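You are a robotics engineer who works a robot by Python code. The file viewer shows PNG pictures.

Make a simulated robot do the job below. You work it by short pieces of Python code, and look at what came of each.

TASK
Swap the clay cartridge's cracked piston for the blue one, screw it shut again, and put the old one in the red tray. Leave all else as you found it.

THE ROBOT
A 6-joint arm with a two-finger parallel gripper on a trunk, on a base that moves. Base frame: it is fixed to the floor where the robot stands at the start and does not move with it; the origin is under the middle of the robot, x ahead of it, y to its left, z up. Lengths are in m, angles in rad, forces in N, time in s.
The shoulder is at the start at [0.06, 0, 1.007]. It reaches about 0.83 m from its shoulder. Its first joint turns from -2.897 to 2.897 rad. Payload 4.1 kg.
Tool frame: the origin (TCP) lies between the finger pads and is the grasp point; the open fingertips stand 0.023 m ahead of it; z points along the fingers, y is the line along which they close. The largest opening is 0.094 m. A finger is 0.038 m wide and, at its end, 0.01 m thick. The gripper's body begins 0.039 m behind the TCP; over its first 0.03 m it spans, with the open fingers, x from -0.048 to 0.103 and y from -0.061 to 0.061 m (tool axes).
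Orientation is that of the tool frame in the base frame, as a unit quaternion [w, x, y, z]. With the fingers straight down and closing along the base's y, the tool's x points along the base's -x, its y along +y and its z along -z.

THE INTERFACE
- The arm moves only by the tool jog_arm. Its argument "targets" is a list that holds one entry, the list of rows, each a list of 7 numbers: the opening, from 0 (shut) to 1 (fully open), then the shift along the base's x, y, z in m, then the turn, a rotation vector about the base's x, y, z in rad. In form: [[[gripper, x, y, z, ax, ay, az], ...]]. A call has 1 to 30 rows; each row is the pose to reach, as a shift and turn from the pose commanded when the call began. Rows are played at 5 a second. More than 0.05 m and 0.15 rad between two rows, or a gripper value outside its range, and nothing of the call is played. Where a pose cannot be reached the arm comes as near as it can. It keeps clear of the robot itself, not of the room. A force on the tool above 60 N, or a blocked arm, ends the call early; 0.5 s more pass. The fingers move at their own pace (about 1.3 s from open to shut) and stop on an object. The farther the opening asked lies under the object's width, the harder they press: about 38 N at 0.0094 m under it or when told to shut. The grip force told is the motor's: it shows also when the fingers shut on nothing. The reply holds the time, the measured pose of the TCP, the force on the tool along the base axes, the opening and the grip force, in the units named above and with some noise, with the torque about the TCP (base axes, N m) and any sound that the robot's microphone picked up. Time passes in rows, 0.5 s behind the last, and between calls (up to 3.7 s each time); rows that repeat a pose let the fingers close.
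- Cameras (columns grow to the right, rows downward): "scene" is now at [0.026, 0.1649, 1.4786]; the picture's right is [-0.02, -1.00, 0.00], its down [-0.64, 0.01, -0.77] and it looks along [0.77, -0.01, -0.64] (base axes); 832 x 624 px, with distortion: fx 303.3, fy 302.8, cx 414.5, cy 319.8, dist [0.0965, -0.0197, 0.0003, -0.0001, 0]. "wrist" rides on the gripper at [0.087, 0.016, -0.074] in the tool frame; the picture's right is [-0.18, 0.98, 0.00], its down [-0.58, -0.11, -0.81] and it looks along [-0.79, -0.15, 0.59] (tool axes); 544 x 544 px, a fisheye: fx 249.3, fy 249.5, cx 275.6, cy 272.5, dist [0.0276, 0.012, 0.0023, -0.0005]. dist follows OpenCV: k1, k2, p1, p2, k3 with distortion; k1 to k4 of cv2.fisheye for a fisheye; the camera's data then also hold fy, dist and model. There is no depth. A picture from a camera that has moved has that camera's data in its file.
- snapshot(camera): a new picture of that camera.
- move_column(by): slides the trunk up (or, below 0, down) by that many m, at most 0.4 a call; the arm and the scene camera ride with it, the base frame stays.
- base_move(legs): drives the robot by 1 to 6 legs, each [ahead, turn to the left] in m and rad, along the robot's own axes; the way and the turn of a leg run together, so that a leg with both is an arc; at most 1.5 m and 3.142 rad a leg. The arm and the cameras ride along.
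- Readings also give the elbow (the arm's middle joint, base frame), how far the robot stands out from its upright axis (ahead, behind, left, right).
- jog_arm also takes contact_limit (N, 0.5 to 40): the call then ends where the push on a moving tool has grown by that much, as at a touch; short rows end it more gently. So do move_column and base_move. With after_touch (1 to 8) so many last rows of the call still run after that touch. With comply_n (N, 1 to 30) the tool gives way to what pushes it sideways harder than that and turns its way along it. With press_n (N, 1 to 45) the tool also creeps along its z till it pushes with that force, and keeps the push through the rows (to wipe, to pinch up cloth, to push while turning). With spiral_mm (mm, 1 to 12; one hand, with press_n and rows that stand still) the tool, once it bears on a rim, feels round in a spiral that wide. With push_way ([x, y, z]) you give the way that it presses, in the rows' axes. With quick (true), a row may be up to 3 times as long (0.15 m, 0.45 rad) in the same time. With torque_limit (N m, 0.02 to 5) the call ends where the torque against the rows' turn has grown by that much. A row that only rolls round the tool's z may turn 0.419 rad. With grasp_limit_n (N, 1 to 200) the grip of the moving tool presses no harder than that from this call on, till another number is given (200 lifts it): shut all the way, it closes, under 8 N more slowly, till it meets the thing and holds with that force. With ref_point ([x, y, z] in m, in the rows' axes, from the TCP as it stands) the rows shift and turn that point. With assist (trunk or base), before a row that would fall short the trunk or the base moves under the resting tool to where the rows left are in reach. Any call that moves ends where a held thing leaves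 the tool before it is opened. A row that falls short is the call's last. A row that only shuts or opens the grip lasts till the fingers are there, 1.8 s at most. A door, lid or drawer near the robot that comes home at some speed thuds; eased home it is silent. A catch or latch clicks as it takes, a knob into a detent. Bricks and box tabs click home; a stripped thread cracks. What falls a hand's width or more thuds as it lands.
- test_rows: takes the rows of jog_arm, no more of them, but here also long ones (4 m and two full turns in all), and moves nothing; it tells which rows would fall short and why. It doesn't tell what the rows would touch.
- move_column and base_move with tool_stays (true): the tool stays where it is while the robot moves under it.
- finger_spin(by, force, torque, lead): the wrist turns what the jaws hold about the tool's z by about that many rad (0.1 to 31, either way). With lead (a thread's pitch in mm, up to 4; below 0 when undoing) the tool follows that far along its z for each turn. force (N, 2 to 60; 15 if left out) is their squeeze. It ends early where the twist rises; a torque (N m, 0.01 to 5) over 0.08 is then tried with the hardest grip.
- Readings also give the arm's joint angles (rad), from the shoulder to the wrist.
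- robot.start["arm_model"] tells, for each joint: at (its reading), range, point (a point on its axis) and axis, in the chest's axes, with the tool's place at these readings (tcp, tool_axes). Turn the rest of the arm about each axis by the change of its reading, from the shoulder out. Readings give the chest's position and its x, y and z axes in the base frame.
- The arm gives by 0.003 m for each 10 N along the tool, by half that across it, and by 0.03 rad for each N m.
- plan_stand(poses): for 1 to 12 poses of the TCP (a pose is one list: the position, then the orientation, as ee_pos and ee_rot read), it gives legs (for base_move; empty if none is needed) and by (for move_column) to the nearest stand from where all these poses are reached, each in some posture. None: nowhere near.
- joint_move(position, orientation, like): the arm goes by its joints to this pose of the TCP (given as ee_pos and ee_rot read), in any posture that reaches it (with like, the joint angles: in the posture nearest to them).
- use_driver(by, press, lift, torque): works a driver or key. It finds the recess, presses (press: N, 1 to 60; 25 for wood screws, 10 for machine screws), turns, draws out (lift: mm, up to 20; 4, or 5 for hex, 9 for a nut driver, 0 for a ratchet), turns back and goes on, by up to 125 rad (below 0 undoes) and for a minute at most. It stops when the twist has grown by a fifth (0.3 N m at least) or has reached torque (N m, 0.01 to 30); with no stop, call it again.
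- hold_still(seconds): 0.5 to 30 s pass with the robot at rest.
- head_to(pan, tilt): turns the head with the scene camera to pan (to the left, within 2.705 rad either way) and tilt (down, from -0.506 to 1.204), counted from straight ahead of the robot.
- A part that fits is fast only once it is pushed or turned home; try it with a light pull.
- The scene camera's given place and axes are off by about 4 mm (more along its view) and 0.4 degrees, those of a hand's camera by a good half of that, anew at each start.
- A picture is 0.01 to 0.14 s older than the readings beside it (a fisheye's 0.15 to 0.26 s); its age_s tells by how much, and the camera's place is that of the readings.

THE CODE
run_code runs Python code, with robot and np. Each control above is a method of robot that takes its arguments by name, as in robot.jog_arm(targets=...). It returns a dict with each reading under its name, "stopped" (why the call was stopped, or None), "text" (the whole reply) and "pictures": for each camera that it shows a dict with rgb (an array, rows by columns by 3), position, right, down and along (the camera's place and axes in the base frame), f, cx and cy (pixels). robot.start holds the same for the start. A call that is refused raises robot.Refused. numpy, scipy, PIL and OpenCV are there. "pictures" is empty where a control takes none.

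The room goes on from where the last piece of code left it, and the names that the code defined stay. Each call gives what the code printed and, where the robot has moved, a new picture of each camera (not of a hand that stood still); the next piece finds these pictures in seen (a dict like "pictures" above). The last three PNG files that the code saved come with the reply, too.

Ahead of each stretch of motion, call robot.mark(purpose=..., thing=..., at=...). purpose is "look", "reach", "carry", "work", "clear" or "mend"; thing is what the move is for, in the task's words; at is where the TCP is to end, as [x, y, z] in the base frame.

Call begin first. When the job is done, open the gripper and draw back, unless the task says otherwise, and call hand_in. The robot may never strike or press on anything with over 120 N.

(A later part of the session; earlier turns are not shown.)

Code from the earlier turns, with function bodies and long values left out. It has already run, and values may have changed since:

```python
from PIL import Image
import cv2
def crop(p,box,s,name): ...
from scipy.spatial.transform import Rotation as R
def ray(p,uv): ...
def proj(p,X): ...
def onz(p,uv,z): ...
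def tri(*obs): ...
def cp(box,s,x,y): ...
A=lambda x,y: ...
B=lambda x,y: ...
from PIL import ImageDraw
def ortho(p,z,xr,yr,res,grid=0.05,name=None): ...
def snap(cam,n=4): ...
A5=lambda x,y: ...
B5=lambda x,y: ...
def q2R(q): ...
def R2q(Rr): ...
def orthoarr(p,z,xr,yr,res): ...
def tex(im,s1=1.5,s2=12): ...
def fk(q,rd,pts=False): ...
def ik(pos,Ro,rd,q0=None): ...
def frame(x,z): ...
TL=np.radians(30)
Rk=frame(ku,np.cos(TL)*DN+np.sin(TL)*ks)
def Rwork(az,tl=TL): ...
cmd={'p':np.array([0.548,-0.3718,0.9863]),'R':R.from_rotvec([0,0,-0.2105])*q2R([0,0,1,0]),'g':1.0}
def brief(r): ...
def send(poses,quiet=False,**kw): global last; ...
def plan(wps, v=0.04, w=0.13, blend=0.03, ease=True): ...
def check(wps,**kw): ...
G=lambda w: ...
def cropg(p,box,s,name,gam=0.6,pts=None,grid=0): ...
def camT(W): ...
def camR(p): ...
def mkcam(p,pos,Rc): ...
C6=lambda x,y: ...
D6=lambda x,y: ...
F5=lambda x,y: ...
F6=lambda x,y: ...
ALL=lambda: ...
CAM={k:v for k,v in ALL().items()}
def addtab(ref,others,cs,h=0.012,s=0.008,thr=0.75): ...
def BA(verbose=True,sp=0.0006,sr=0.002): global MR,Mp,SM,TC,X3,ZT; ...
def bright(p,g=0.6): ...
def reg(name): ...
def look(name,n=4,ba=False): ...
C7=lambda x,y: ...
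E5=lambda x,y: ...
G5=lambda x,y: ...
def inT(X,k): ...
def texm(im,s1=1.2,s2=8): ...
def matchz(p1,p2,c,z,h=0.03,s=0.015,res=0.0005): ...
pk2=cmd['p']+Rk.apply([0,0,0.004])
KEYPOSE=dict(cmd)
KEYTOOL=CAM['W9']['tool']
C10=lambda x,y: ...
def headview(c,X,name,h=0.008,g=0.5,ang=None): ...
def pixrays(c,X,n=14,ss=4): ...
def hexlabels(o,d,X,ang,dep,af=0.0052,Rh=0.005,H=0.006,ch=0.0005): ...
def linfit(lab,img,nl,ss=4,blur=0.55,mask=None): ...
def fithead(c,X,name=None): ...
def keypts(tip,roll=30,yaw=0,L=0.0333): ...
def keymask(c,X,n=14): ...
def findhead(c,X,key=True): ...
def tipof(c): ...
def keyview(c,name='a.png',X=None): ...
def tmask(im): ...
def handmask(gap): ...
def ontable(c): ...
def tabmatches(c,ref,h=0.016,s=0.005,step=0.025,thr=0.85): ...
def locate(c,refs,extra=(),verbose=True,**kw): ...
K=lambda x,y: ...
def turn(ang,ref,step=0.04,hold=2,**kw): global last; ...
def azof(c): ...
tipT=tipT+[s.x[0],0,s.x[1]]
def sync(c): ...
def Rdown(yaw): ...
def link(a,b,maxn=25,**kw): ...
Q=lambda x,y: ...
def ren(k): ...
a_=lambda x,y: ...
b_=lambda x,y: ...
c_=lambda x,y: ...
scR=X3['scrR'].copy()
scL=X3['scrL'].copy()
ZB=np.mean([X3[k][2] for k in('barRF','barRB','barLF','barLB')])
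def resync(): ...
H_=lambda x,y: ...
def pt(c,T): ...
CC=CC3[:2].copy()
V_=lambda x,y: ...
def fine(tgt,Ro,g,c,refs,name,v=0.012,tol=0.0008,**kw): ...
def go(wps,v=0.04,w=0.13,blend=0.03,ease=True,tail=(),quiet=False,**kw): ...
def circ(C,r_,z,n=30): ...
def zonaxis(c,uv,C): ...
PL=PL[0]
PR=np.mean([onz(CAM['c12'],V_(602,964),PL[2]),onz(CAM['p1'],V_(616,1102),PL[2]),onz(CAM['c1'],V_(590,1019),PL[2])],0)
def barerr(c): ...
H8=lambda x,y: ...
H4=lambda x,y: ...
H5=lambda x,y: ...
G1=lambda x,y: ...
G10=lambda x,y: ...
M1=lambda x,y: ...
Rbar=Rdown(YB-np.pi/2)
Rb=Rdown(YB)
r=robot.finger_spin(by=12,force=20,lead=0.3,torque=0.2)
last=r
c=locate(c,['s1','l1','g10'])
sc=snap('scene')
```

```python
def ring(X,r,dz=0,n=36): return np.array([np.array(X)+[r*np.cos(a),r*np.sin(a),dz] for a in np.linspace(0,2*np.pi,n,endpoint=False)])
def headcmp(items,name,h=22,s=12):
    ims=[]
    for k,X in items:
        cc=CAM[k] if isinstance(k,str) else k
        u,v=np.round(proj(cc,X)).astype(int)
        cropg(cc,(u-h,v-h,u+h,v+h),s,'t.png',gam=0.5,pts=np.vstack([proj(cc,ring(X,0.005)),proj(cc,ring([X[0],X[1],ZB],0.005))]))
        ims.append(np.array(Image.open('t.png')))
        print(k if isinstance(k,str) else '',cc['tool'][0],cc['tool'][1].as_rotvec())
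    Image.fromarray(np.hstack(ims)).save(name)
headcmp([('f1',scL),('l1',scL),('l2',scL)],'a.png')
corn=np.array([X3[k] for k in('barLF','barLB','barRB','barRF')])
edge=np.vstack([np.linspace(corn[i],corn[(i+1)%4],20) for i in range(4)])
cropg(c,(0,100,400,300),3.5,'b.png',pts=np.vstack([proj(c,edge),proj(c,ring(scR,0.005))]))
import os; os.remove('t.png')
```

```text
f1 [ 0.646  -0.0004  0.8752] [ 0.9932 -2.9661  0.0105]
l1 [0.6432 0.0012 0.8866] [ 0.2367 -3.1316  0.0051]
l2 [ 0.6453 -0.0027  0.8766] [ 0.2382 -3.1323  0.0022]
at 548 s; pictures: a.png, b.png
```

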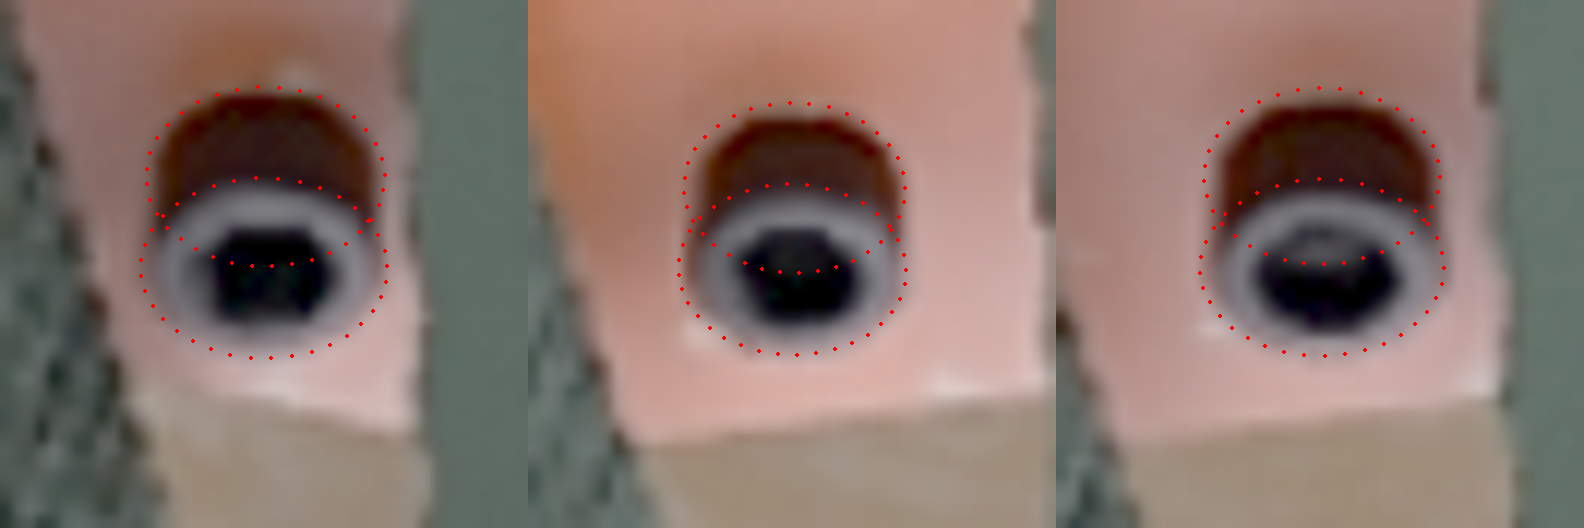

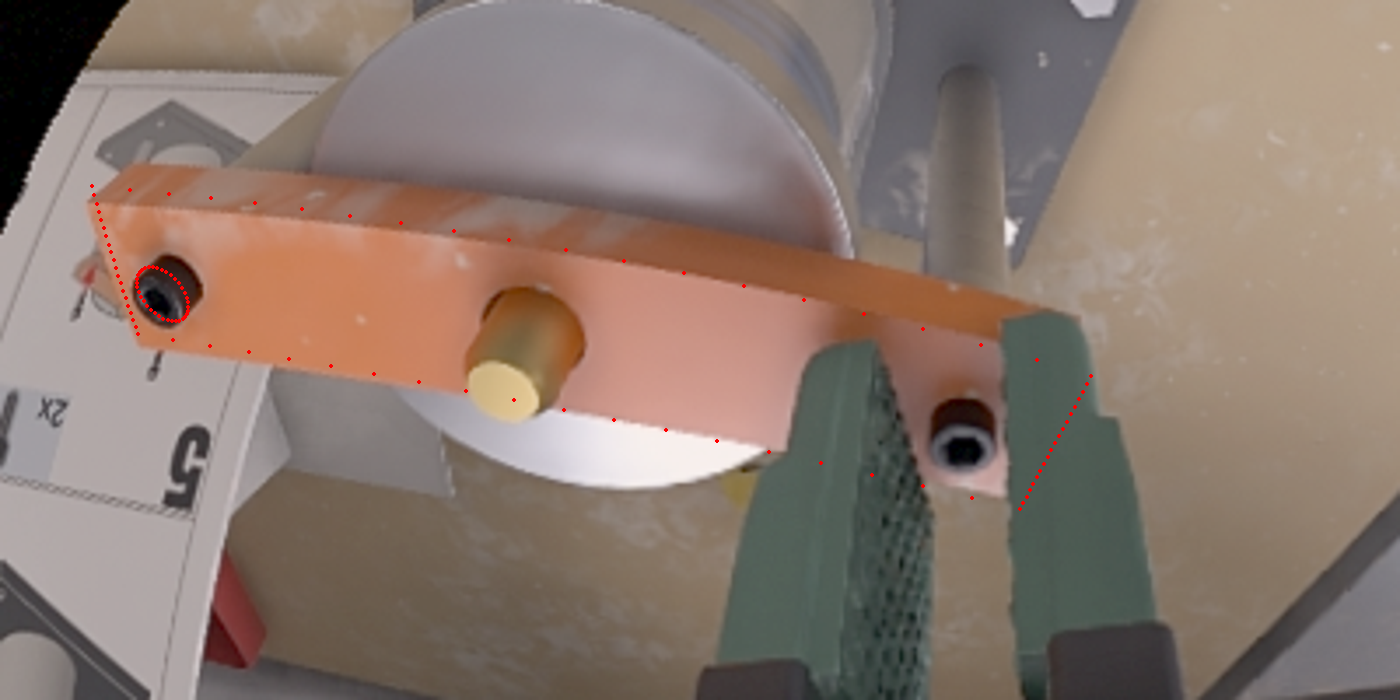

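```python
def barview(cc,name=None):
    xr=(0.615,0.695); yr=(-0.15,0.025); res=0.000125
    im=ortho(bright(cc,0.6),ZB,xr,yr,res,grid=0); d=ImageDraw.Draw(im)
    d.polygon([((yr[1]-p[1])/res,(xr[1]-p[0])/res) for p in corn],outline=(0,255,0))
    for P in (PL,PR,CC):
        u,v=(yr[1]-P[1])/res,(xr[1]-P[0])/res; r=0.005/res; d.ellipse([u-r,v-r,u+r,v+r],outline=(0,255,255))
    if name: im.save(name)
    return im
Image.fromarray(np.vstack([np.array(barview(CAM[k])) for k in('f1','l1')])).save('a.png')
barview(CAM['g10'],'b.png')
print(Rbar.as_matrix(), Rb.as_matrix())
```

```text
[[-0.1489  0.9889  0.    ]
 [ 0.9889  0.1489  0.    ]
 [ 0.      0.     -1.    ]] [[-0.9889 -0.1489  0.    ]
 [-0.1489  0.9889  0.    ]
 [-0.      0.     -1.    ]]
at 548 s; pictures: a.png, b.png
```

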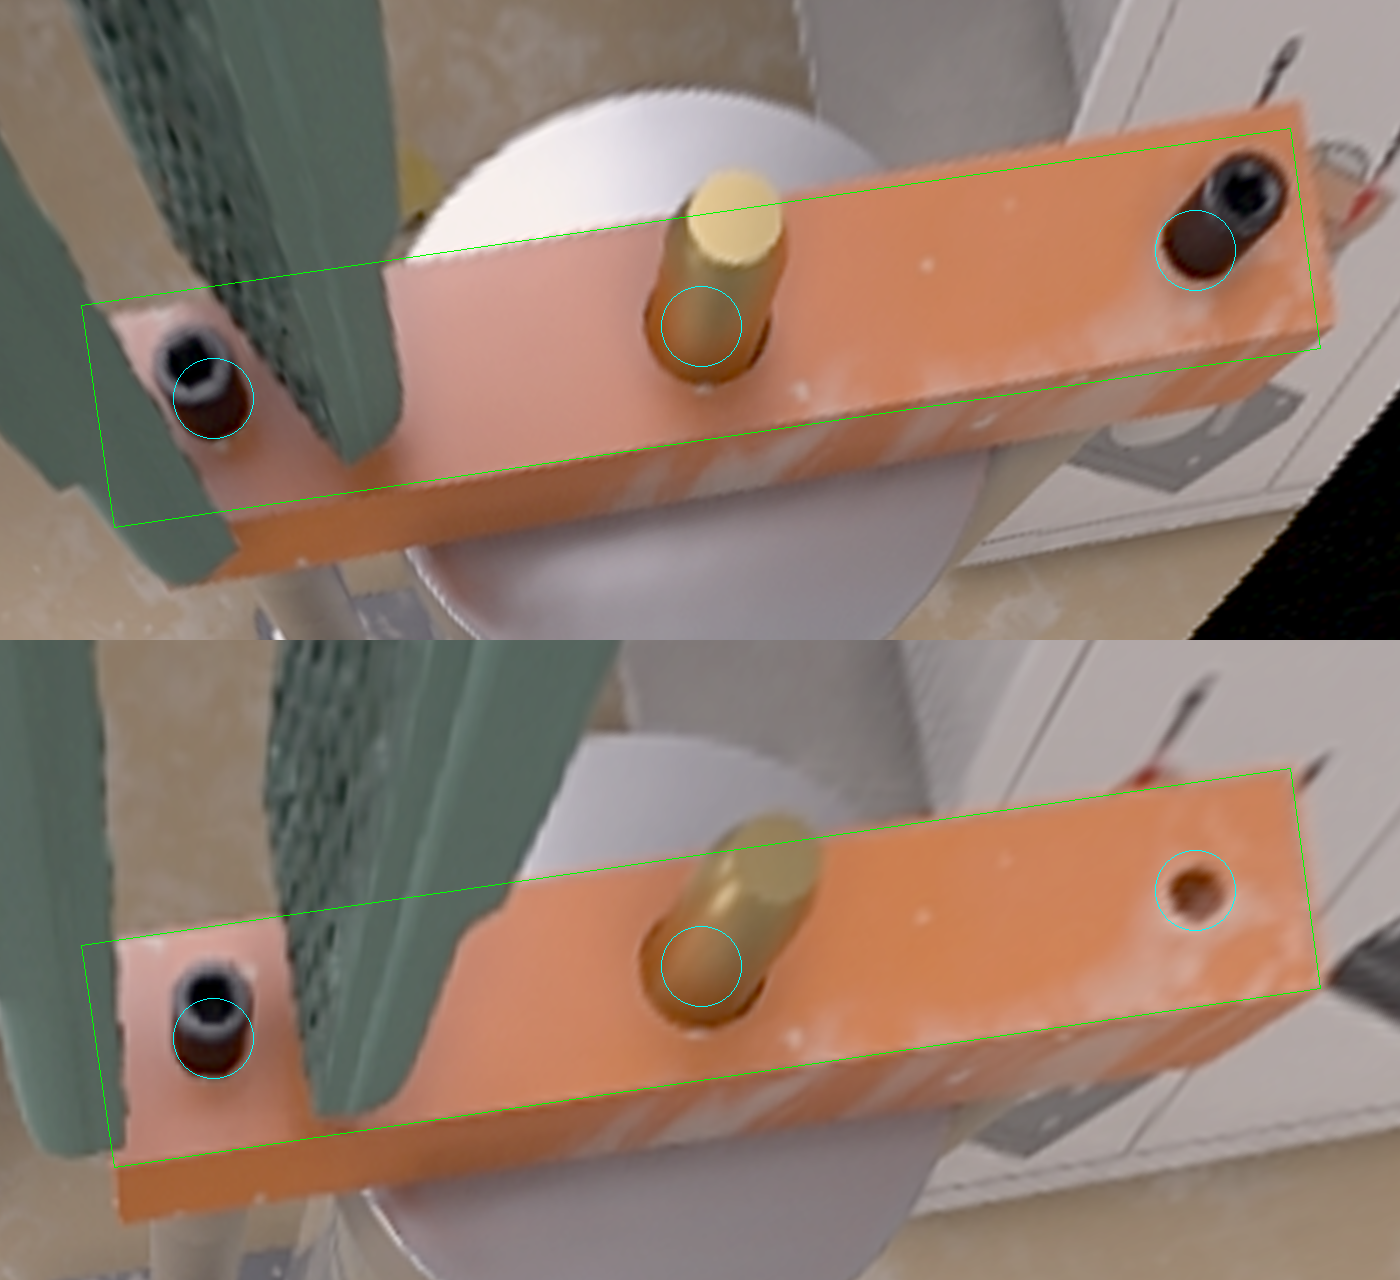

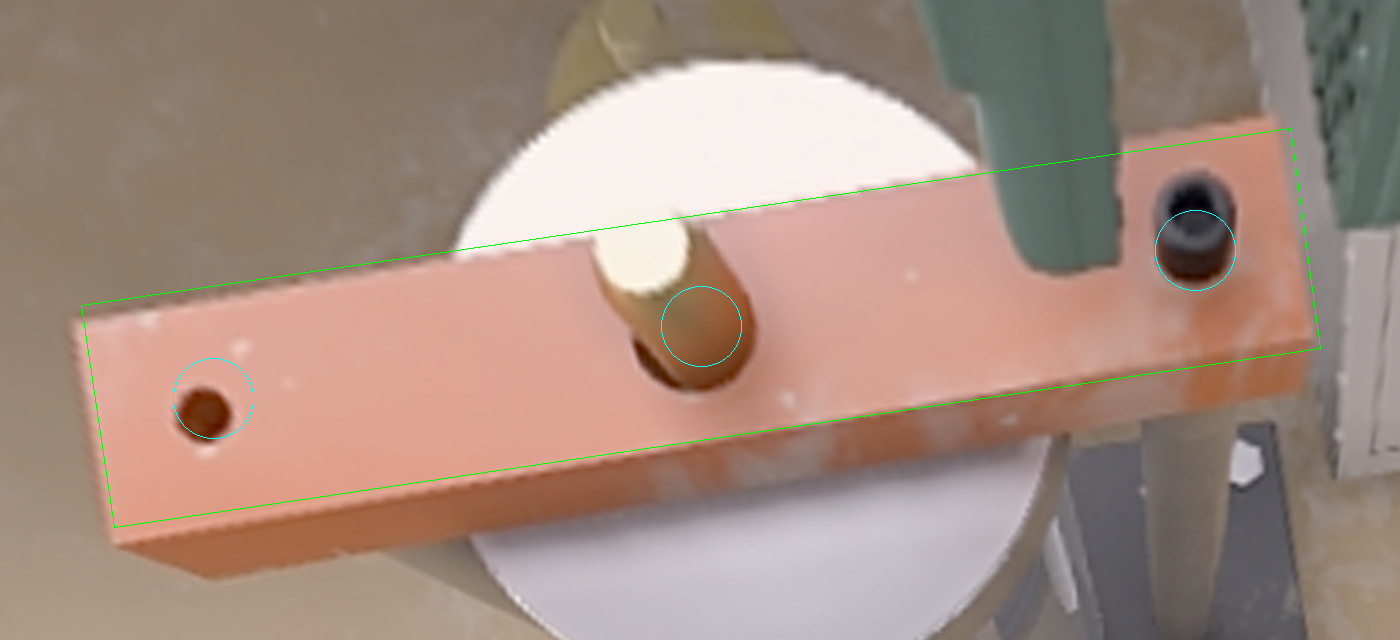

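```python
Rbar2=R.from_rotvec([0,0,np.pi])*Rbar
pr=np.array([PR[0],PR[1],0.886])
wps=[(cmd['p']+[0,0,0.024],None,G(0.022)),([PR[0],PR[1],0.899],Rbar2,G(0.042)),(pr,None,None)]
check(wps,blend=0.012)
robot.mark(purpose="mend",thing="cartridge's clamp bar",at=[PR[0],PR[1],0.868])
go(wps,blend=0.012,tail=[G(0.042)])
c=look('f2'); c=locate(c,['s1','l1','g10','W10','k5']); CAM['f2']=c
print(c['tool'][0],(c['tool'][1]*Rbar2.inv()).as_rotvec())
barview(c,'a.png')
```

```text
[ 0.647 -0.002  0.889] [-0.59  0.44  1.9  -0.01  0.82 -0.27] 0.0
[ 0.648 -0.01   0.898] [-0.57  0.42  1.9  -0.01  0.84 -0.35] 0.0
[ 0.65  -0.023  0.899] [-0.54  0.41  1.91 -0.01  0.83 -0.5 ] 0.0
[ 0.651 -0.037  0.899] [-0.51  0.4   1.92 -0.01  0.83 -0.65] 0.0
[ 0.653 -0.051  0.899] [-0.47  0.4   1.93 -0.01  0.82 -0.8 ] 0.0
[ 0.655 -0.064  0.899] [-0.44  0.39  1.94 -0.01  0.82 -0.95] 0.0
[ 0.657 -0.078  0.899] [-0.41  0.39  1.94 -0.01  0.81 -1.11] 0.0
[ 0.659 -0.091  0.899] [-0.38  0.39  1.95 -0.    0.81 -1.26] 0.0
[ 0.661 -0.105  0.899] [-0.34  0.38  1.95 -0.    0.81 -1.41] 0.0
[ 0.663 -0.117  0.899] [-0.31  0.38  1.95 -0.    0.81 -1.55] 0.0
[ 0.664 -0.124  0.897] [-0.3   0.39  1.95  0.    0.8  -1.63] 0.0
[ 0.664 -0.124  0.886] [-0.29  0.41  1.95  0.    0.78 -1.64] 0.0
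time_s: 551.1 | ee_pos: [0.663, -0.1248, 0.8856] | ee_rot: [0.002, 0.759, -0.651, -0.001] | ft_force: [-0.5, -0.4, 0.0] | torque: [0.01, -0.03, -0.03] | finger_gap: 0.0422 | gripper_force: 0.2 | joint angles: [-0.293, 0.412, 0.0, 1.957, -0.002, 0.777, -1.641] | joints allow a turn about the tool's z of: [4.538, -1.222] | chest position: [0.1864, -0.1475, 1.0061]
stopped: None  meas-cmd [-0.0006 -0.0003 -0.0004] [-0.0017  0.0041  0.0035]
locate n 118 inl 113 med 0.14 corr [ 0.0015  0.0005  0.0019 -0.0006  0.0017 -0.0015] sd [0.0002 0.0002 0.0001] tool-cmd [-0.0001  0.0013  0.0019]
[ 0.6635 -0.1231  0.8879] [-0.002   0.0034  0.0031]
at 551 s; pictures: scene, wrist, a.png
```

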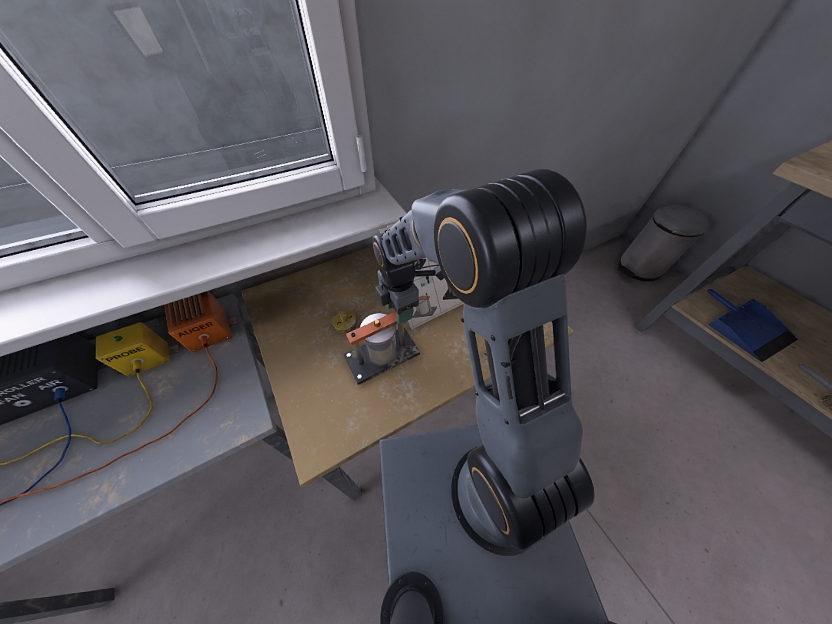

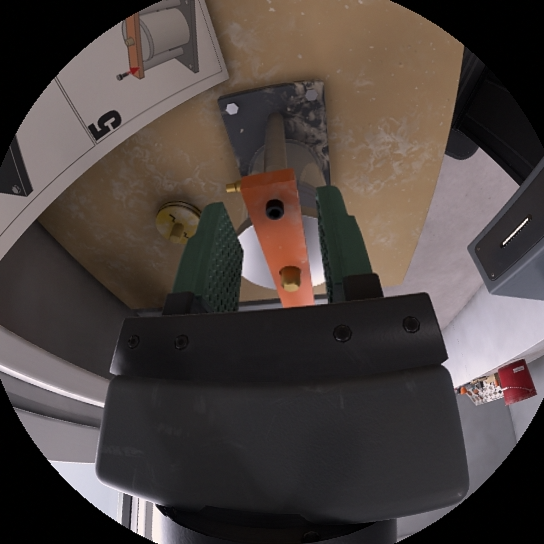

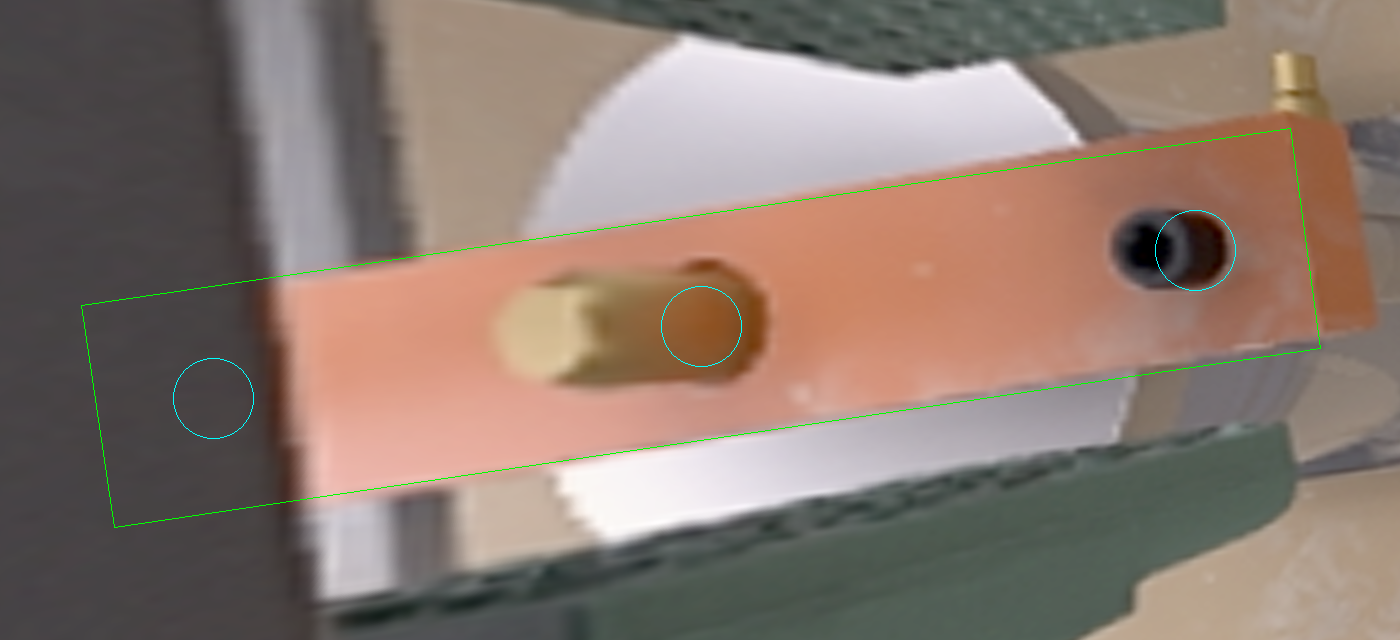

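```python
off=c['tool'][0]-cmd['p']
go([(np.array([0.6633,-0.1231,0.868])-off,None,G(0.036))],v=0.012,quiet=True)
go([(None,None,G(0.020))],tail=[G(0.020)]*2,grasp_limit_n=12)
c=look('f3'); c=locate(c,['f2','g10','s1']); CAM['f3']=c
print(c['tool'][0],(c['tool'][1]*Rbar2.inv()).as_rotvec())
barview(c,'a.png')
```

```text
time_s: 554.0 | ee_pos: [0.6632, -0.1246, 0.8689] | ee_rot: [0.001, 0.759, -0.651, 0.0] | ft_force: [-0.5, -0.4, 2.2] | mean force: [0.24, -0.1, 0.74] | torque: [0.0, 0.0, 0.02] | finger_gap: 0.0277 | gripper_force: 9.7 | joint angles: [-0.291, 0.45, 0.0, 1.963, -0.003, 0.73, -1.641] | joints allow a turn about the tool's z of: [4.538, -1.222] | chest position: [0.1864, -0.1474, 1.0061]
stopped: None  meas-cmd [-0.0002 -0.0002  0.0028] [-0.0015  0.0013  0.0035]
locate n 161 inl 157 med 0.08 corr [0.0009 0.0015 0.0007 0.0015 0.0009 0.001 ] sd [0.0001 0.0001 0.0001] tool-cmd [ 0.0002 -0.0001  0.0012]
[ 0.6636 -0.1245  0.8673] [-0.0019  0.0027  0.0049]
at 554 s; pictures: scene, wrist, a.png
```

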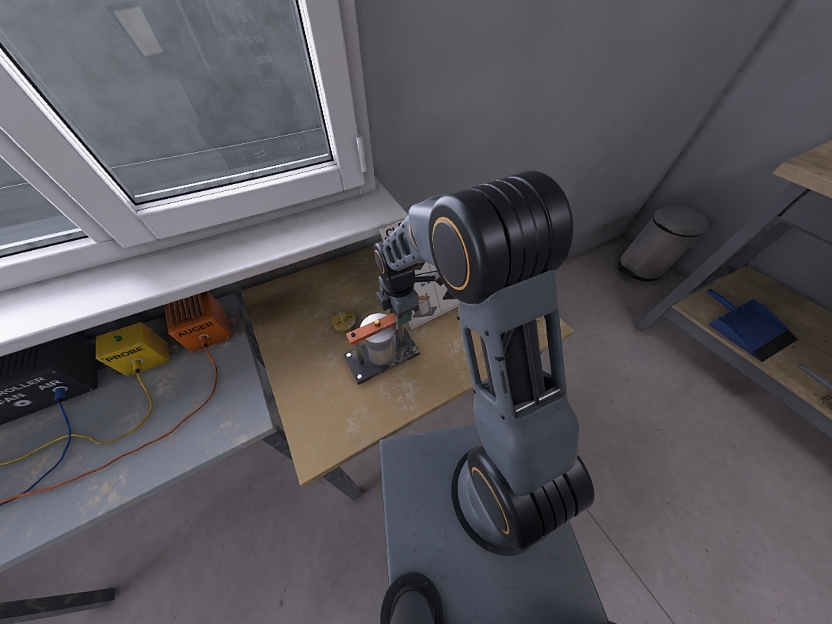

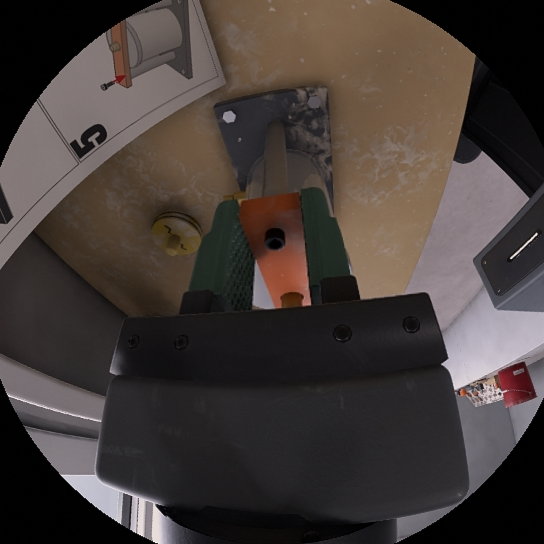

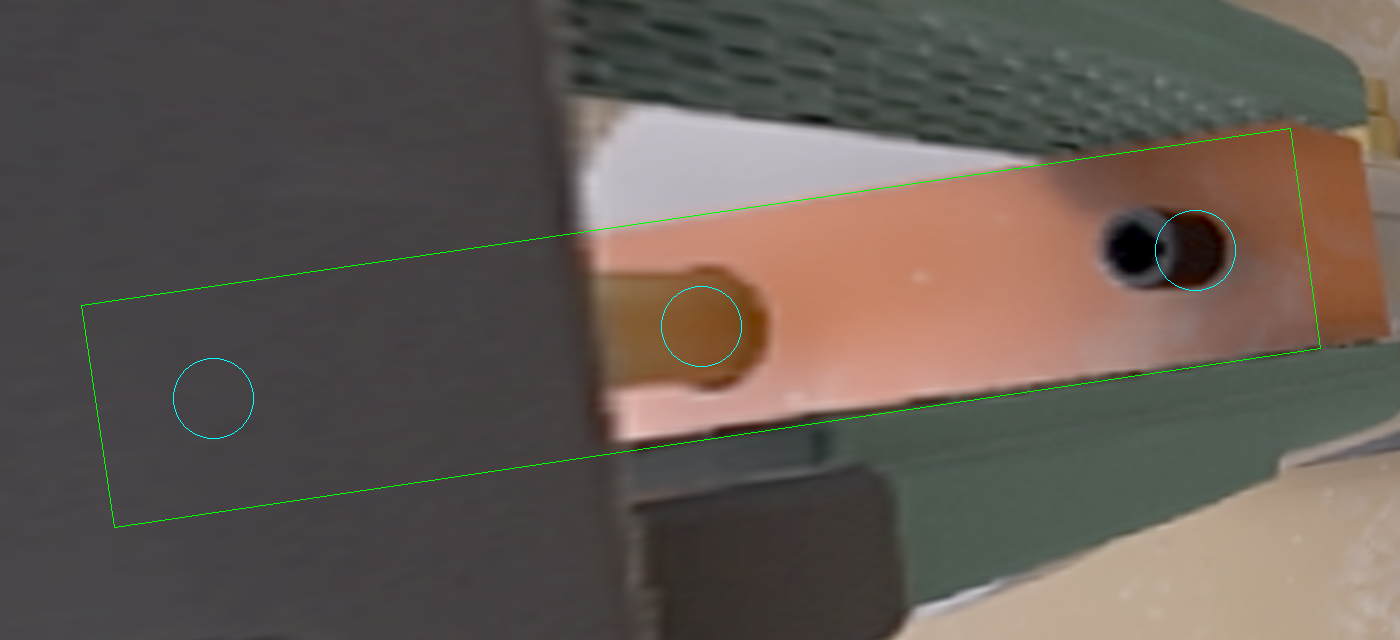

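```python
robot.mark(purpose="reach",thing="right screw",at=[PR[0],PR[1],0.878])
send([(cmd['p'],cmd['R'],G(0.034))],quiet=True)
go([(np.array([0.6635,-0.1244,0.8778]),None,G(0.034))],v=0.012,tail=[G(0.034)])
c=look('f4'); c=locate(c,['f2','f3','g10','s1']); CAM['f4']=c
print(c['tool'][0],(c['tool'][1]*Rbar2.inv()).as_rotvec())
hR=findhead(c,np.array([PR[0],PR[1],0.8585]),key=False); print(hR,inT(hR,'f4'))
for k,X in(('f1',scL),('l2',scL),('s2',scR)): print(k,inT(findhead(CAM[k],X,key=False),k))
headcmp([('f4',np.array([PR[0],PR[1],0.8585])),('s1',scR),('s2',scR)],'a.png'); os.remove('t.png')
barview(c,'b.png')
```

```text
time_s: 555.7 | ee_pos: [0.6639, -0.1237, 0.8775] | ee_rot: [0.001, 0.759, -0.651, 0.0] | ft_force: [0.1, 0.7, 0.5] | torque: [-0.01, -0.06, 0.02] | finger_gap: 0.0337 | gripper_force: 0.1 | joint angles: [-0.295, 0.428, 0.0, 1.958, -0.003, 0.757, -1.637] | joints allow a turn about the tool's z of: [4.538, -1.222] | chest position: [0.1865, -0.1474, 1.0061]
stopped: None  meas-cmd [ 0.0004  0.0007 -0.0003] [-0.0015  0.0013  0.0035]
locate n 262 inl 259 med 0.06 corr [ 0.0011  0.0001 -0.0011  0.0009  0.0006  0.0006] sd [0.     0.0001 0.    ] tool-cmd [ 0.0005  0.0012 -0.0003]
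[ 0.664  -0.1232  0.8775] [-0.002   0.0023  0.0049]
[ 0.6639 -0.1244  0.8585] [0.0011 0.0002 0.019 ]
f1 [ 0.0018 -0.0002  0.0175]
l2 [0.0004 0.0016 0.0189]
s2 [-0.0002 -0.0019  0.0219]
f4 [ 0.664  -0.1232  0.8775] [ 2.3838 -2.0417 -0.0007]
s1 [ 0.6641 -0.1243  0.9052] [ 0.2112 -3.1312  0.0019]
s2 [ 0.6632 -0.1226  0.8789] [ 0.2478 -3.1308 -0.0015]
at 556 s; pictures: scene, wrist, a.png, b.png
```

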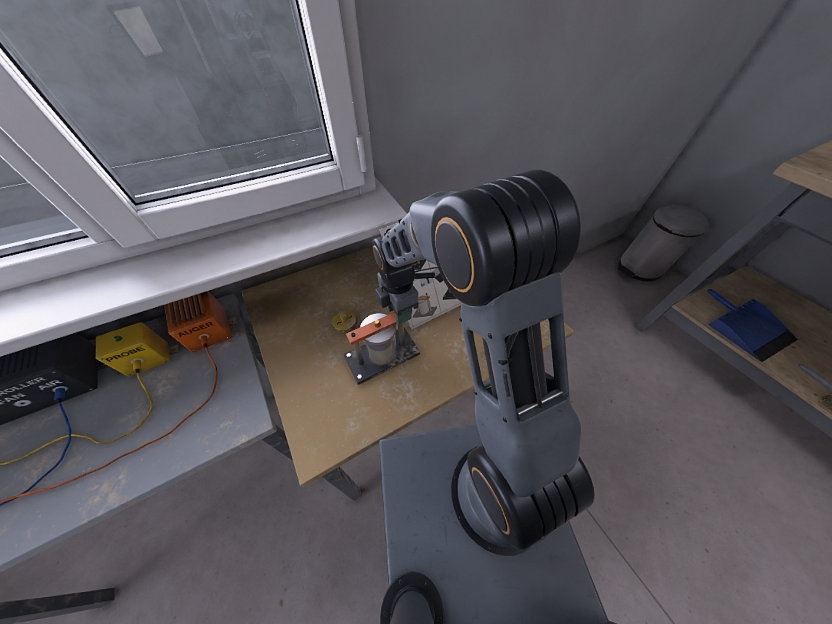

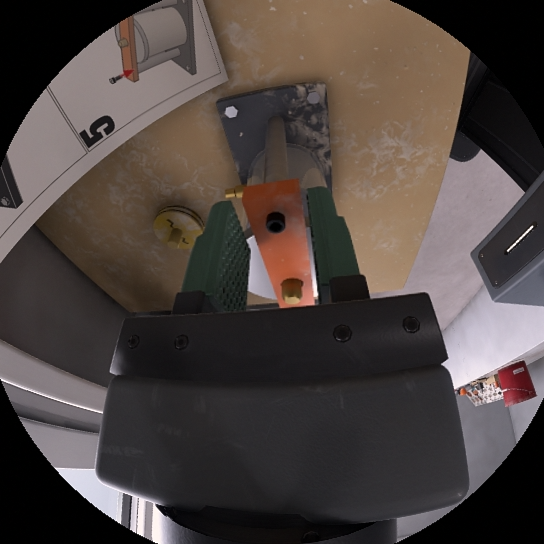

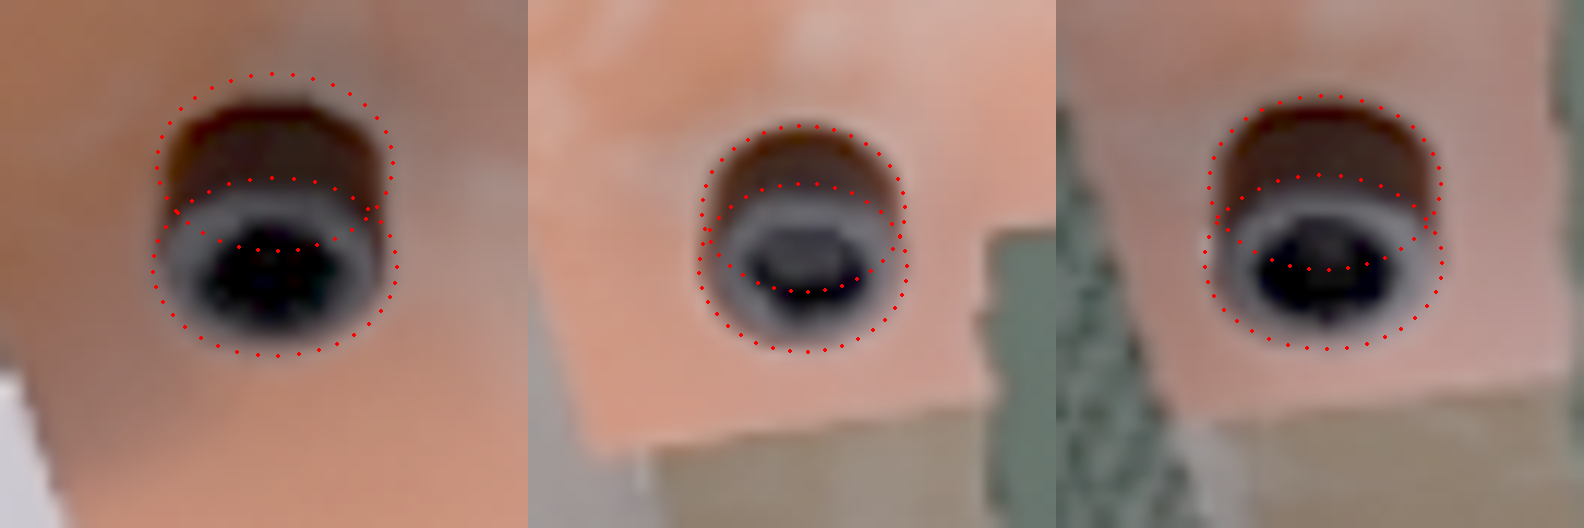

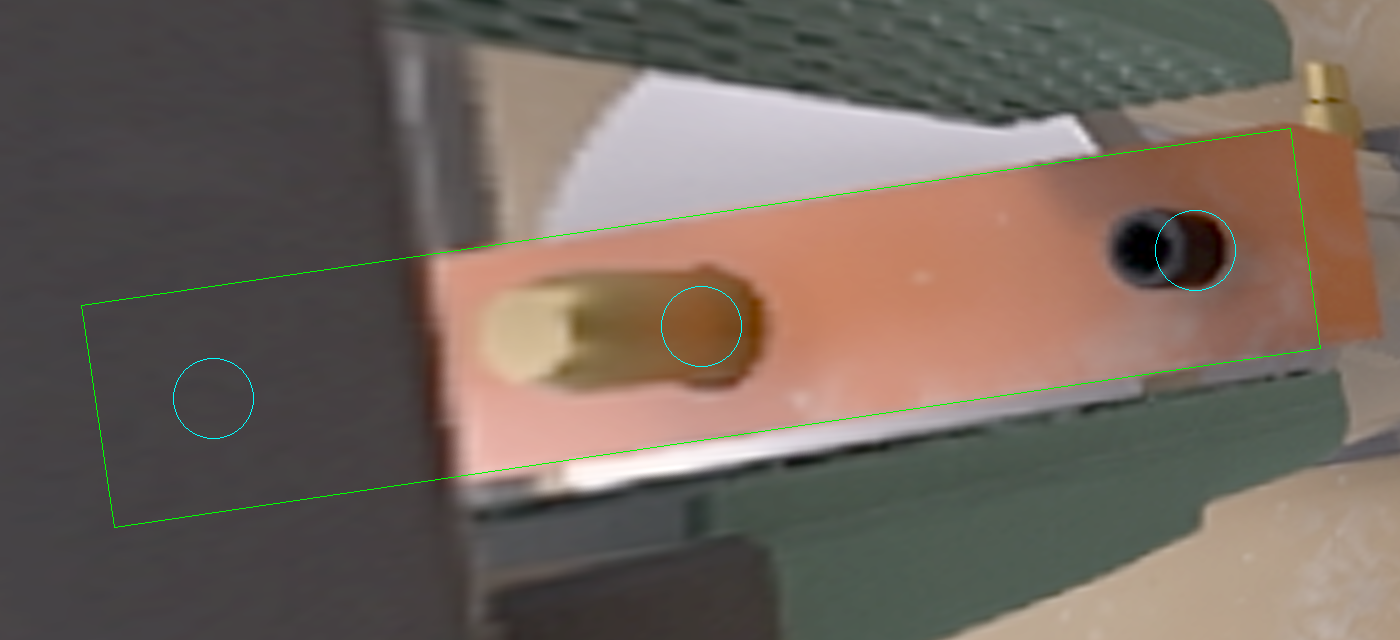

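```python
robot.mark(purpose="work",thing="right screw",at=[PR[0],PR[1],0.877])
send([(cmd['p']+[-0.0002,-0.0008,0.0003],cmd['R'],G(0.016))]*2,quiet=True,grasp_limit_n=22)
r=robot.finger_spin(by=12,force=18,torque=0.12,lead=0.3); last=r; brief(r); resync()
c=look('f5'); c=locate(c,['f2','f4','g10','s1']); CAM['f5']=c
print(c['tool'][0])
hR=findhead(c,np.array([PR[0],PR[1],0.8575]),key=False); print(hR,zonaxis(c,proj(c,hR),PR))
headcmp([('f5',scR),('s1',scR),('s2',scR)],'a.png'); os.remove('t.png')
barview(c,'b.png')
```

```text
time_s: 579.8 | ee_pos: [0.6641, -0.1248, 0.8764] | ee_rot: [0.002, 0.499, 0.867, 0.001] | ft_force: [-1.2, 0.3, 0.0] | mean force: [-0.22, -0.26, 0.37] | torque: [-0.02, -0.02, -0.01] | finger_gap: 0.0163 | gripper_force: 0.1 | joint angles: [-0.291, 0.429, 0.0, 1.963, -0.003, 0.745, 1.131] | chest position: [0.1865, -0.1474, 1.0061] | fingers rolled: 5.201 | strokes: 4 | stopped: it turns too hard, or the strokes slip, at about 0.11 N m
locate n 102 inl 102 med 0.08 corr [ 0.0011 -0.0003 -0.0003  0.0014  0.0019 -0.0005] sd [0.0001 0.0001 0.0001] tool-cmd [0.0002 0.0009 0.0001]
[ 0.6643 -0.1239  0.8765]
[ 0.665  -0.1247  0.8575] [ 0.6648 -0.1241  0.8583]
f5 [ 0.6643 -0.1239  0.8765] [ 1.5677  2.7197 -0.0016]
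s1 [ 0.6641 -0.1243  0.9052] [ 0.2112 -3.1312  0.0019]
s2 [ 0.6632 -0.1226  0.8789] [ 0.2478 -3.1308 -0.0015]
at 580 s; pictures: scene, wrist, a.png, b.png
```

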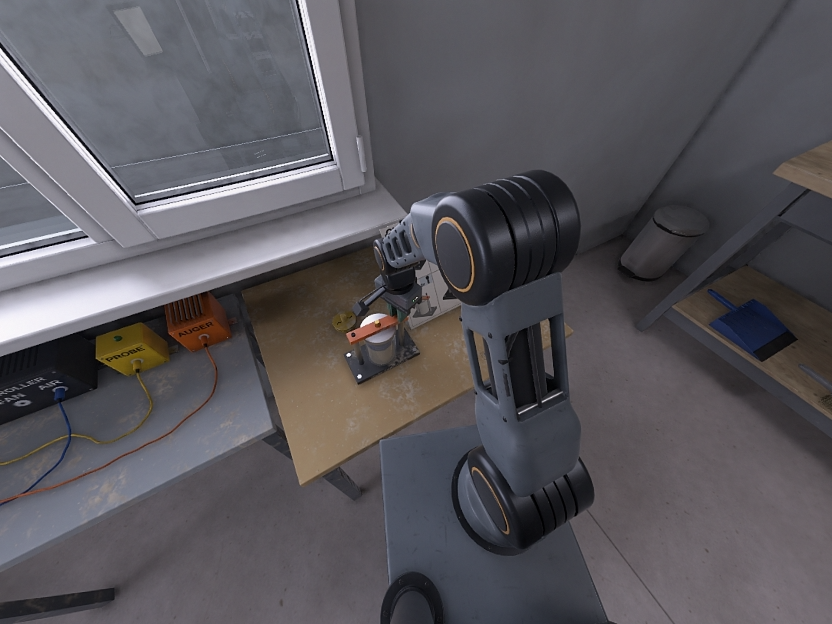

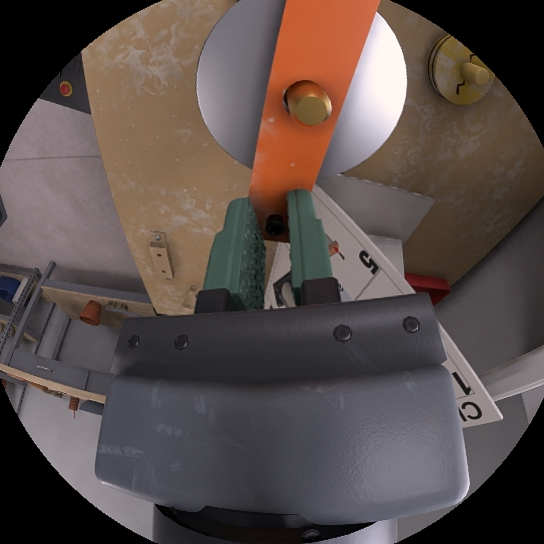

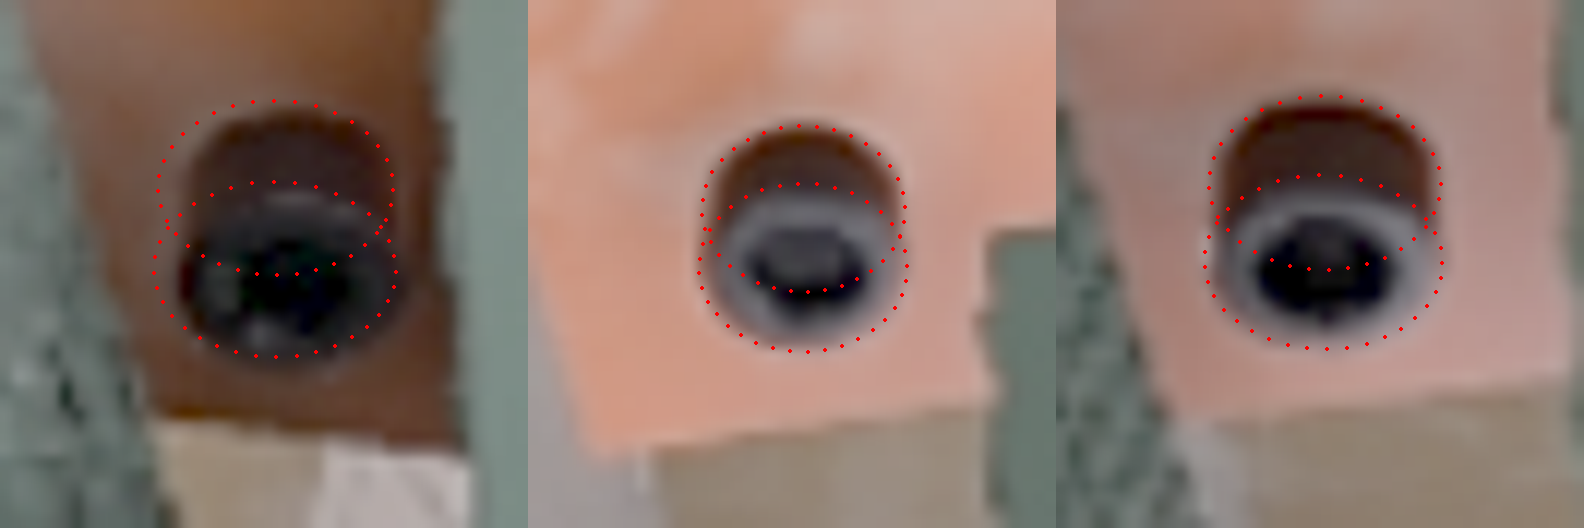

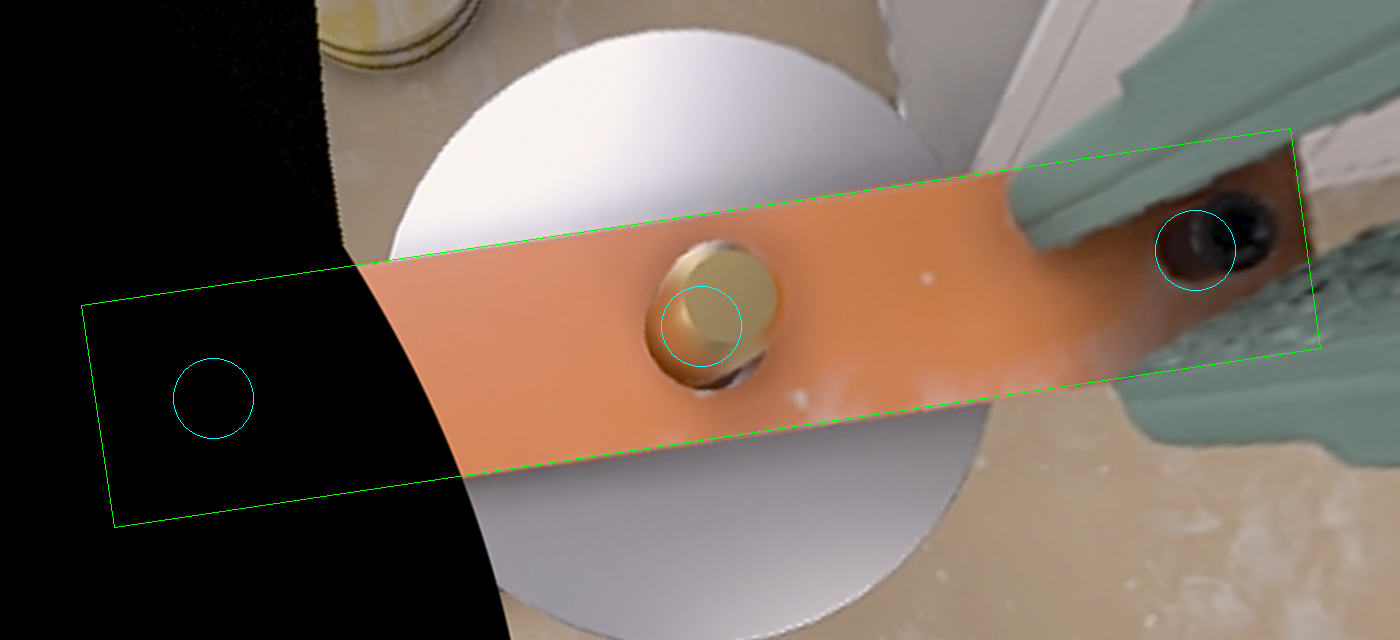

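```python
def cardview(cc,name=None,res=0.0005):
    A=np.array([0.712,-0.167,0.70]); B=np.array([0.77,-0.56,0.70]); T=np.array([0.877,-0.144,0.96])
    u=(B-A)/np.linalg.norm(B-A); v=T-A; v-=u*(v@u); v/=np.linalg.norm(v)
    us=np.arange(-0.02,0.44,res); vs=np.arange(0.35,-0.02,-res)
    P=A+us[None,:,None]*u+vs[:,None,None]*v
    uv=proj(cc,P.reshape(-1,3)).reshape(len(vs),len(us),2).astype(np.float32)
    im=Image.fromarray(cv2.remap(cc['rgb'],uv[...,0],uv[...,1],cv2.INTER_CUBIC))
    if name: im.save(name)
    return im
Image.fromarray(np.hstack([np.array(cardview(CAM[k])) for k in('S5','W6')])).save('a.png')
ks=['W7','W8','W9','W10']+['k%d'%i for i in range(1,15)]
ims=[]
for k in ks:
    cc=CAM[k]; im=Image.fromarray(bright(cc,0.7)['rgb']).crop((130,90,400,360)); ImageDraw.Draw(im).text((3,3),k,fill=(255,255,0)); ims.append(np.array(im))
    print(k,cc['tool'][0],cc['cmd']['p'],round(azof(cc),1),cc['rd']['finger_gap'],cc['rd']['joint angles'])
Image.fromarray(np.vstack([np.hstack(ims[i:i+6]) for i in(0,6,12)])).save('b.png')
print(pk2,KEYPOSE,KEYTOOL,tipT,Rk.as_matrix(),TL)
```

```text
W7 [ 0.6613 -0.5005  0.7349] [ 0.6603 -0.5005  0.7344] 350.2 0.0106 [0.407, 1.358, 0.0, 0.782, -0.222, 1.489, 1.197]
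W8 [ 0.6611 -0.5004  0.7339] [ 0.6603 -0.5005  0.7344] 350.1 0.0043 [0.407, 1.358, 0.0, 0.78, -0.222, 1.489, 1.197]
W9 [ 0.6593 -0.5002  0.7306] [ 0.6583 -0.5002  0.7309] 350.2 0.0043 [0.408, 1.356, 0.0, 0.792, -0.22, 1.475, 1.197]
W10 [ 0.6807 -0.154   0.9183] [ 0.6814 -0.1547  0.9195] 55.1 0.0043 [0.122, 0.428, 0.0, 2.168, 1.503, 0.988, -0.929]
k1 [ 0.6765 -0.1579  0.9015] [ 0.6753 -0.158   0.9016] 43.4 0.0043 [0.106, 0.414, 0.0, 2.286, 1.782, 0.888, -1.065]
k2 [ 0.6752 -0.1579  0.8951] [ 0.6762 -0.1595  0.8934] 41.9 0.0043 [0.106, 0.433, 0.0, 2.288, 1.805, 0.895, -1.089]
k3 [ 0.6825 -0.1541  0.8951] [ 0.6831 -0.1549  0.8951] 55.7 0.0043 [0.127, 0.503, 0.0, 2.154, 1.532, 1.0, -1.0]
k4 [ 0.6904 -0.1473  0.8952] [ 0.691  -0.1483  0.8941] 73.0 0.0043 [0.117, 0.6, 0.0, 1.957, 1.239, 1.157, -0.92]
k5 [ 0.6899 -0.1472  0.9176] [ 0.691  -0.1483  0.9181] 73.0 0.0043 [0.115, 0.543, 0.0, 1.962, 1.218, 1.169, -0.871]
k6 [ 0.6701 -0.0244  0.9162] [ 0.6692 -0.0258  0.9168] 65.3 0.0043 [-0.199, 0.412, 0.0, 2.201, 1.639, 0.913, -0.951]
k7 [ 0.6541 -0.0331  0.9015] [ 0.6549 -0.035   0.9008] 40.2 0.0043 [-0.298, 0.333, 0.0, 2.433, 2.33, 0.759, -1.255]
k8 [ 0.6564 -0.0352  0.8992] [ 0.6571 -0.0364  0.8978] 40.2 0.0043 [-0.291, 0.349, 0.0, 2.424, 2.327, 0.768, -1.258]
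k9 [ 0.6576 -0.0344  0.8994] [ 0.6586 -0.0363  0.8967] 40.3 0.0043 [-0.29, 0.351, 0.0, 2.423, 2.325, 0.773, -1.255]
k10 [ 0.6557 -0.0344  0.8972] [ 0.6566 -0.0372  0.8953] 40.3 0.0043 [-0.293, 0.354, 0.0, 2.429, 2.339, 0.773, -1.272]
k11 [ 0.6646 -0.0306  0.8957] [ 0.6646 -0.0327  0.8945] 56.8 0.0043 [-0.204, 0.436, 0.0, 2.281, 1.861, 0.873, -1.093]
k12 [ 0.6646 -0.0315  0.9201] [ 0.6646 -0.0327  0.9225] 57.4 0.0043 [-0.202, 0.354, 0.0, 2.283, 1.791, 0.846, -0.995]
k13 [ 0.6583 -0.5008  0.7403] [ 0.6583 -0.5002  0.7389] 350.0 0.0043 [0.412, 1.326, 0.0, 0.824, -0.218, 1.468, 1.197]
k14 [ 0.6745 -0.502   0.7564] [ 0.6734 -0.5038  0.7569] 350.1 0.0194 [0.398, 1.358, 0.0, 0.703, -0.209, 1.557, 1.189]
[ 0.6583 -0.5002  0.7309] {'p': array([ 0.6583, -0.5002,  0.7309]), 'R': Rotation.from_matrix(array([[ 0.1701,  0.8535, -0.4926],
                            [ 0.9854, -0.1473,  0.085 ],
                            [ 0.    , -0.4998, -0.8661]])), 'g': 0.0} (array([ 0.6592, -0.5001,  0.7306]), Rotation.from_matrix(array([[ 0.17  ,  0.8533, -0.4929],
                            [ 0.9854, -0.1478,  0.0841],
                            [-0.0011, -0.5   , -0.866 ]]))) [ 0.0322 -0.0282  0.0314] [[ 0.1701  0.8535 -0.4926]
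 [ 0.9854 -0.1473  0.085 ]
 [ 0.     -0.4998 -0.8661]] 0.5235987755982988
at 580 s; pictures: a.png, b.png
```

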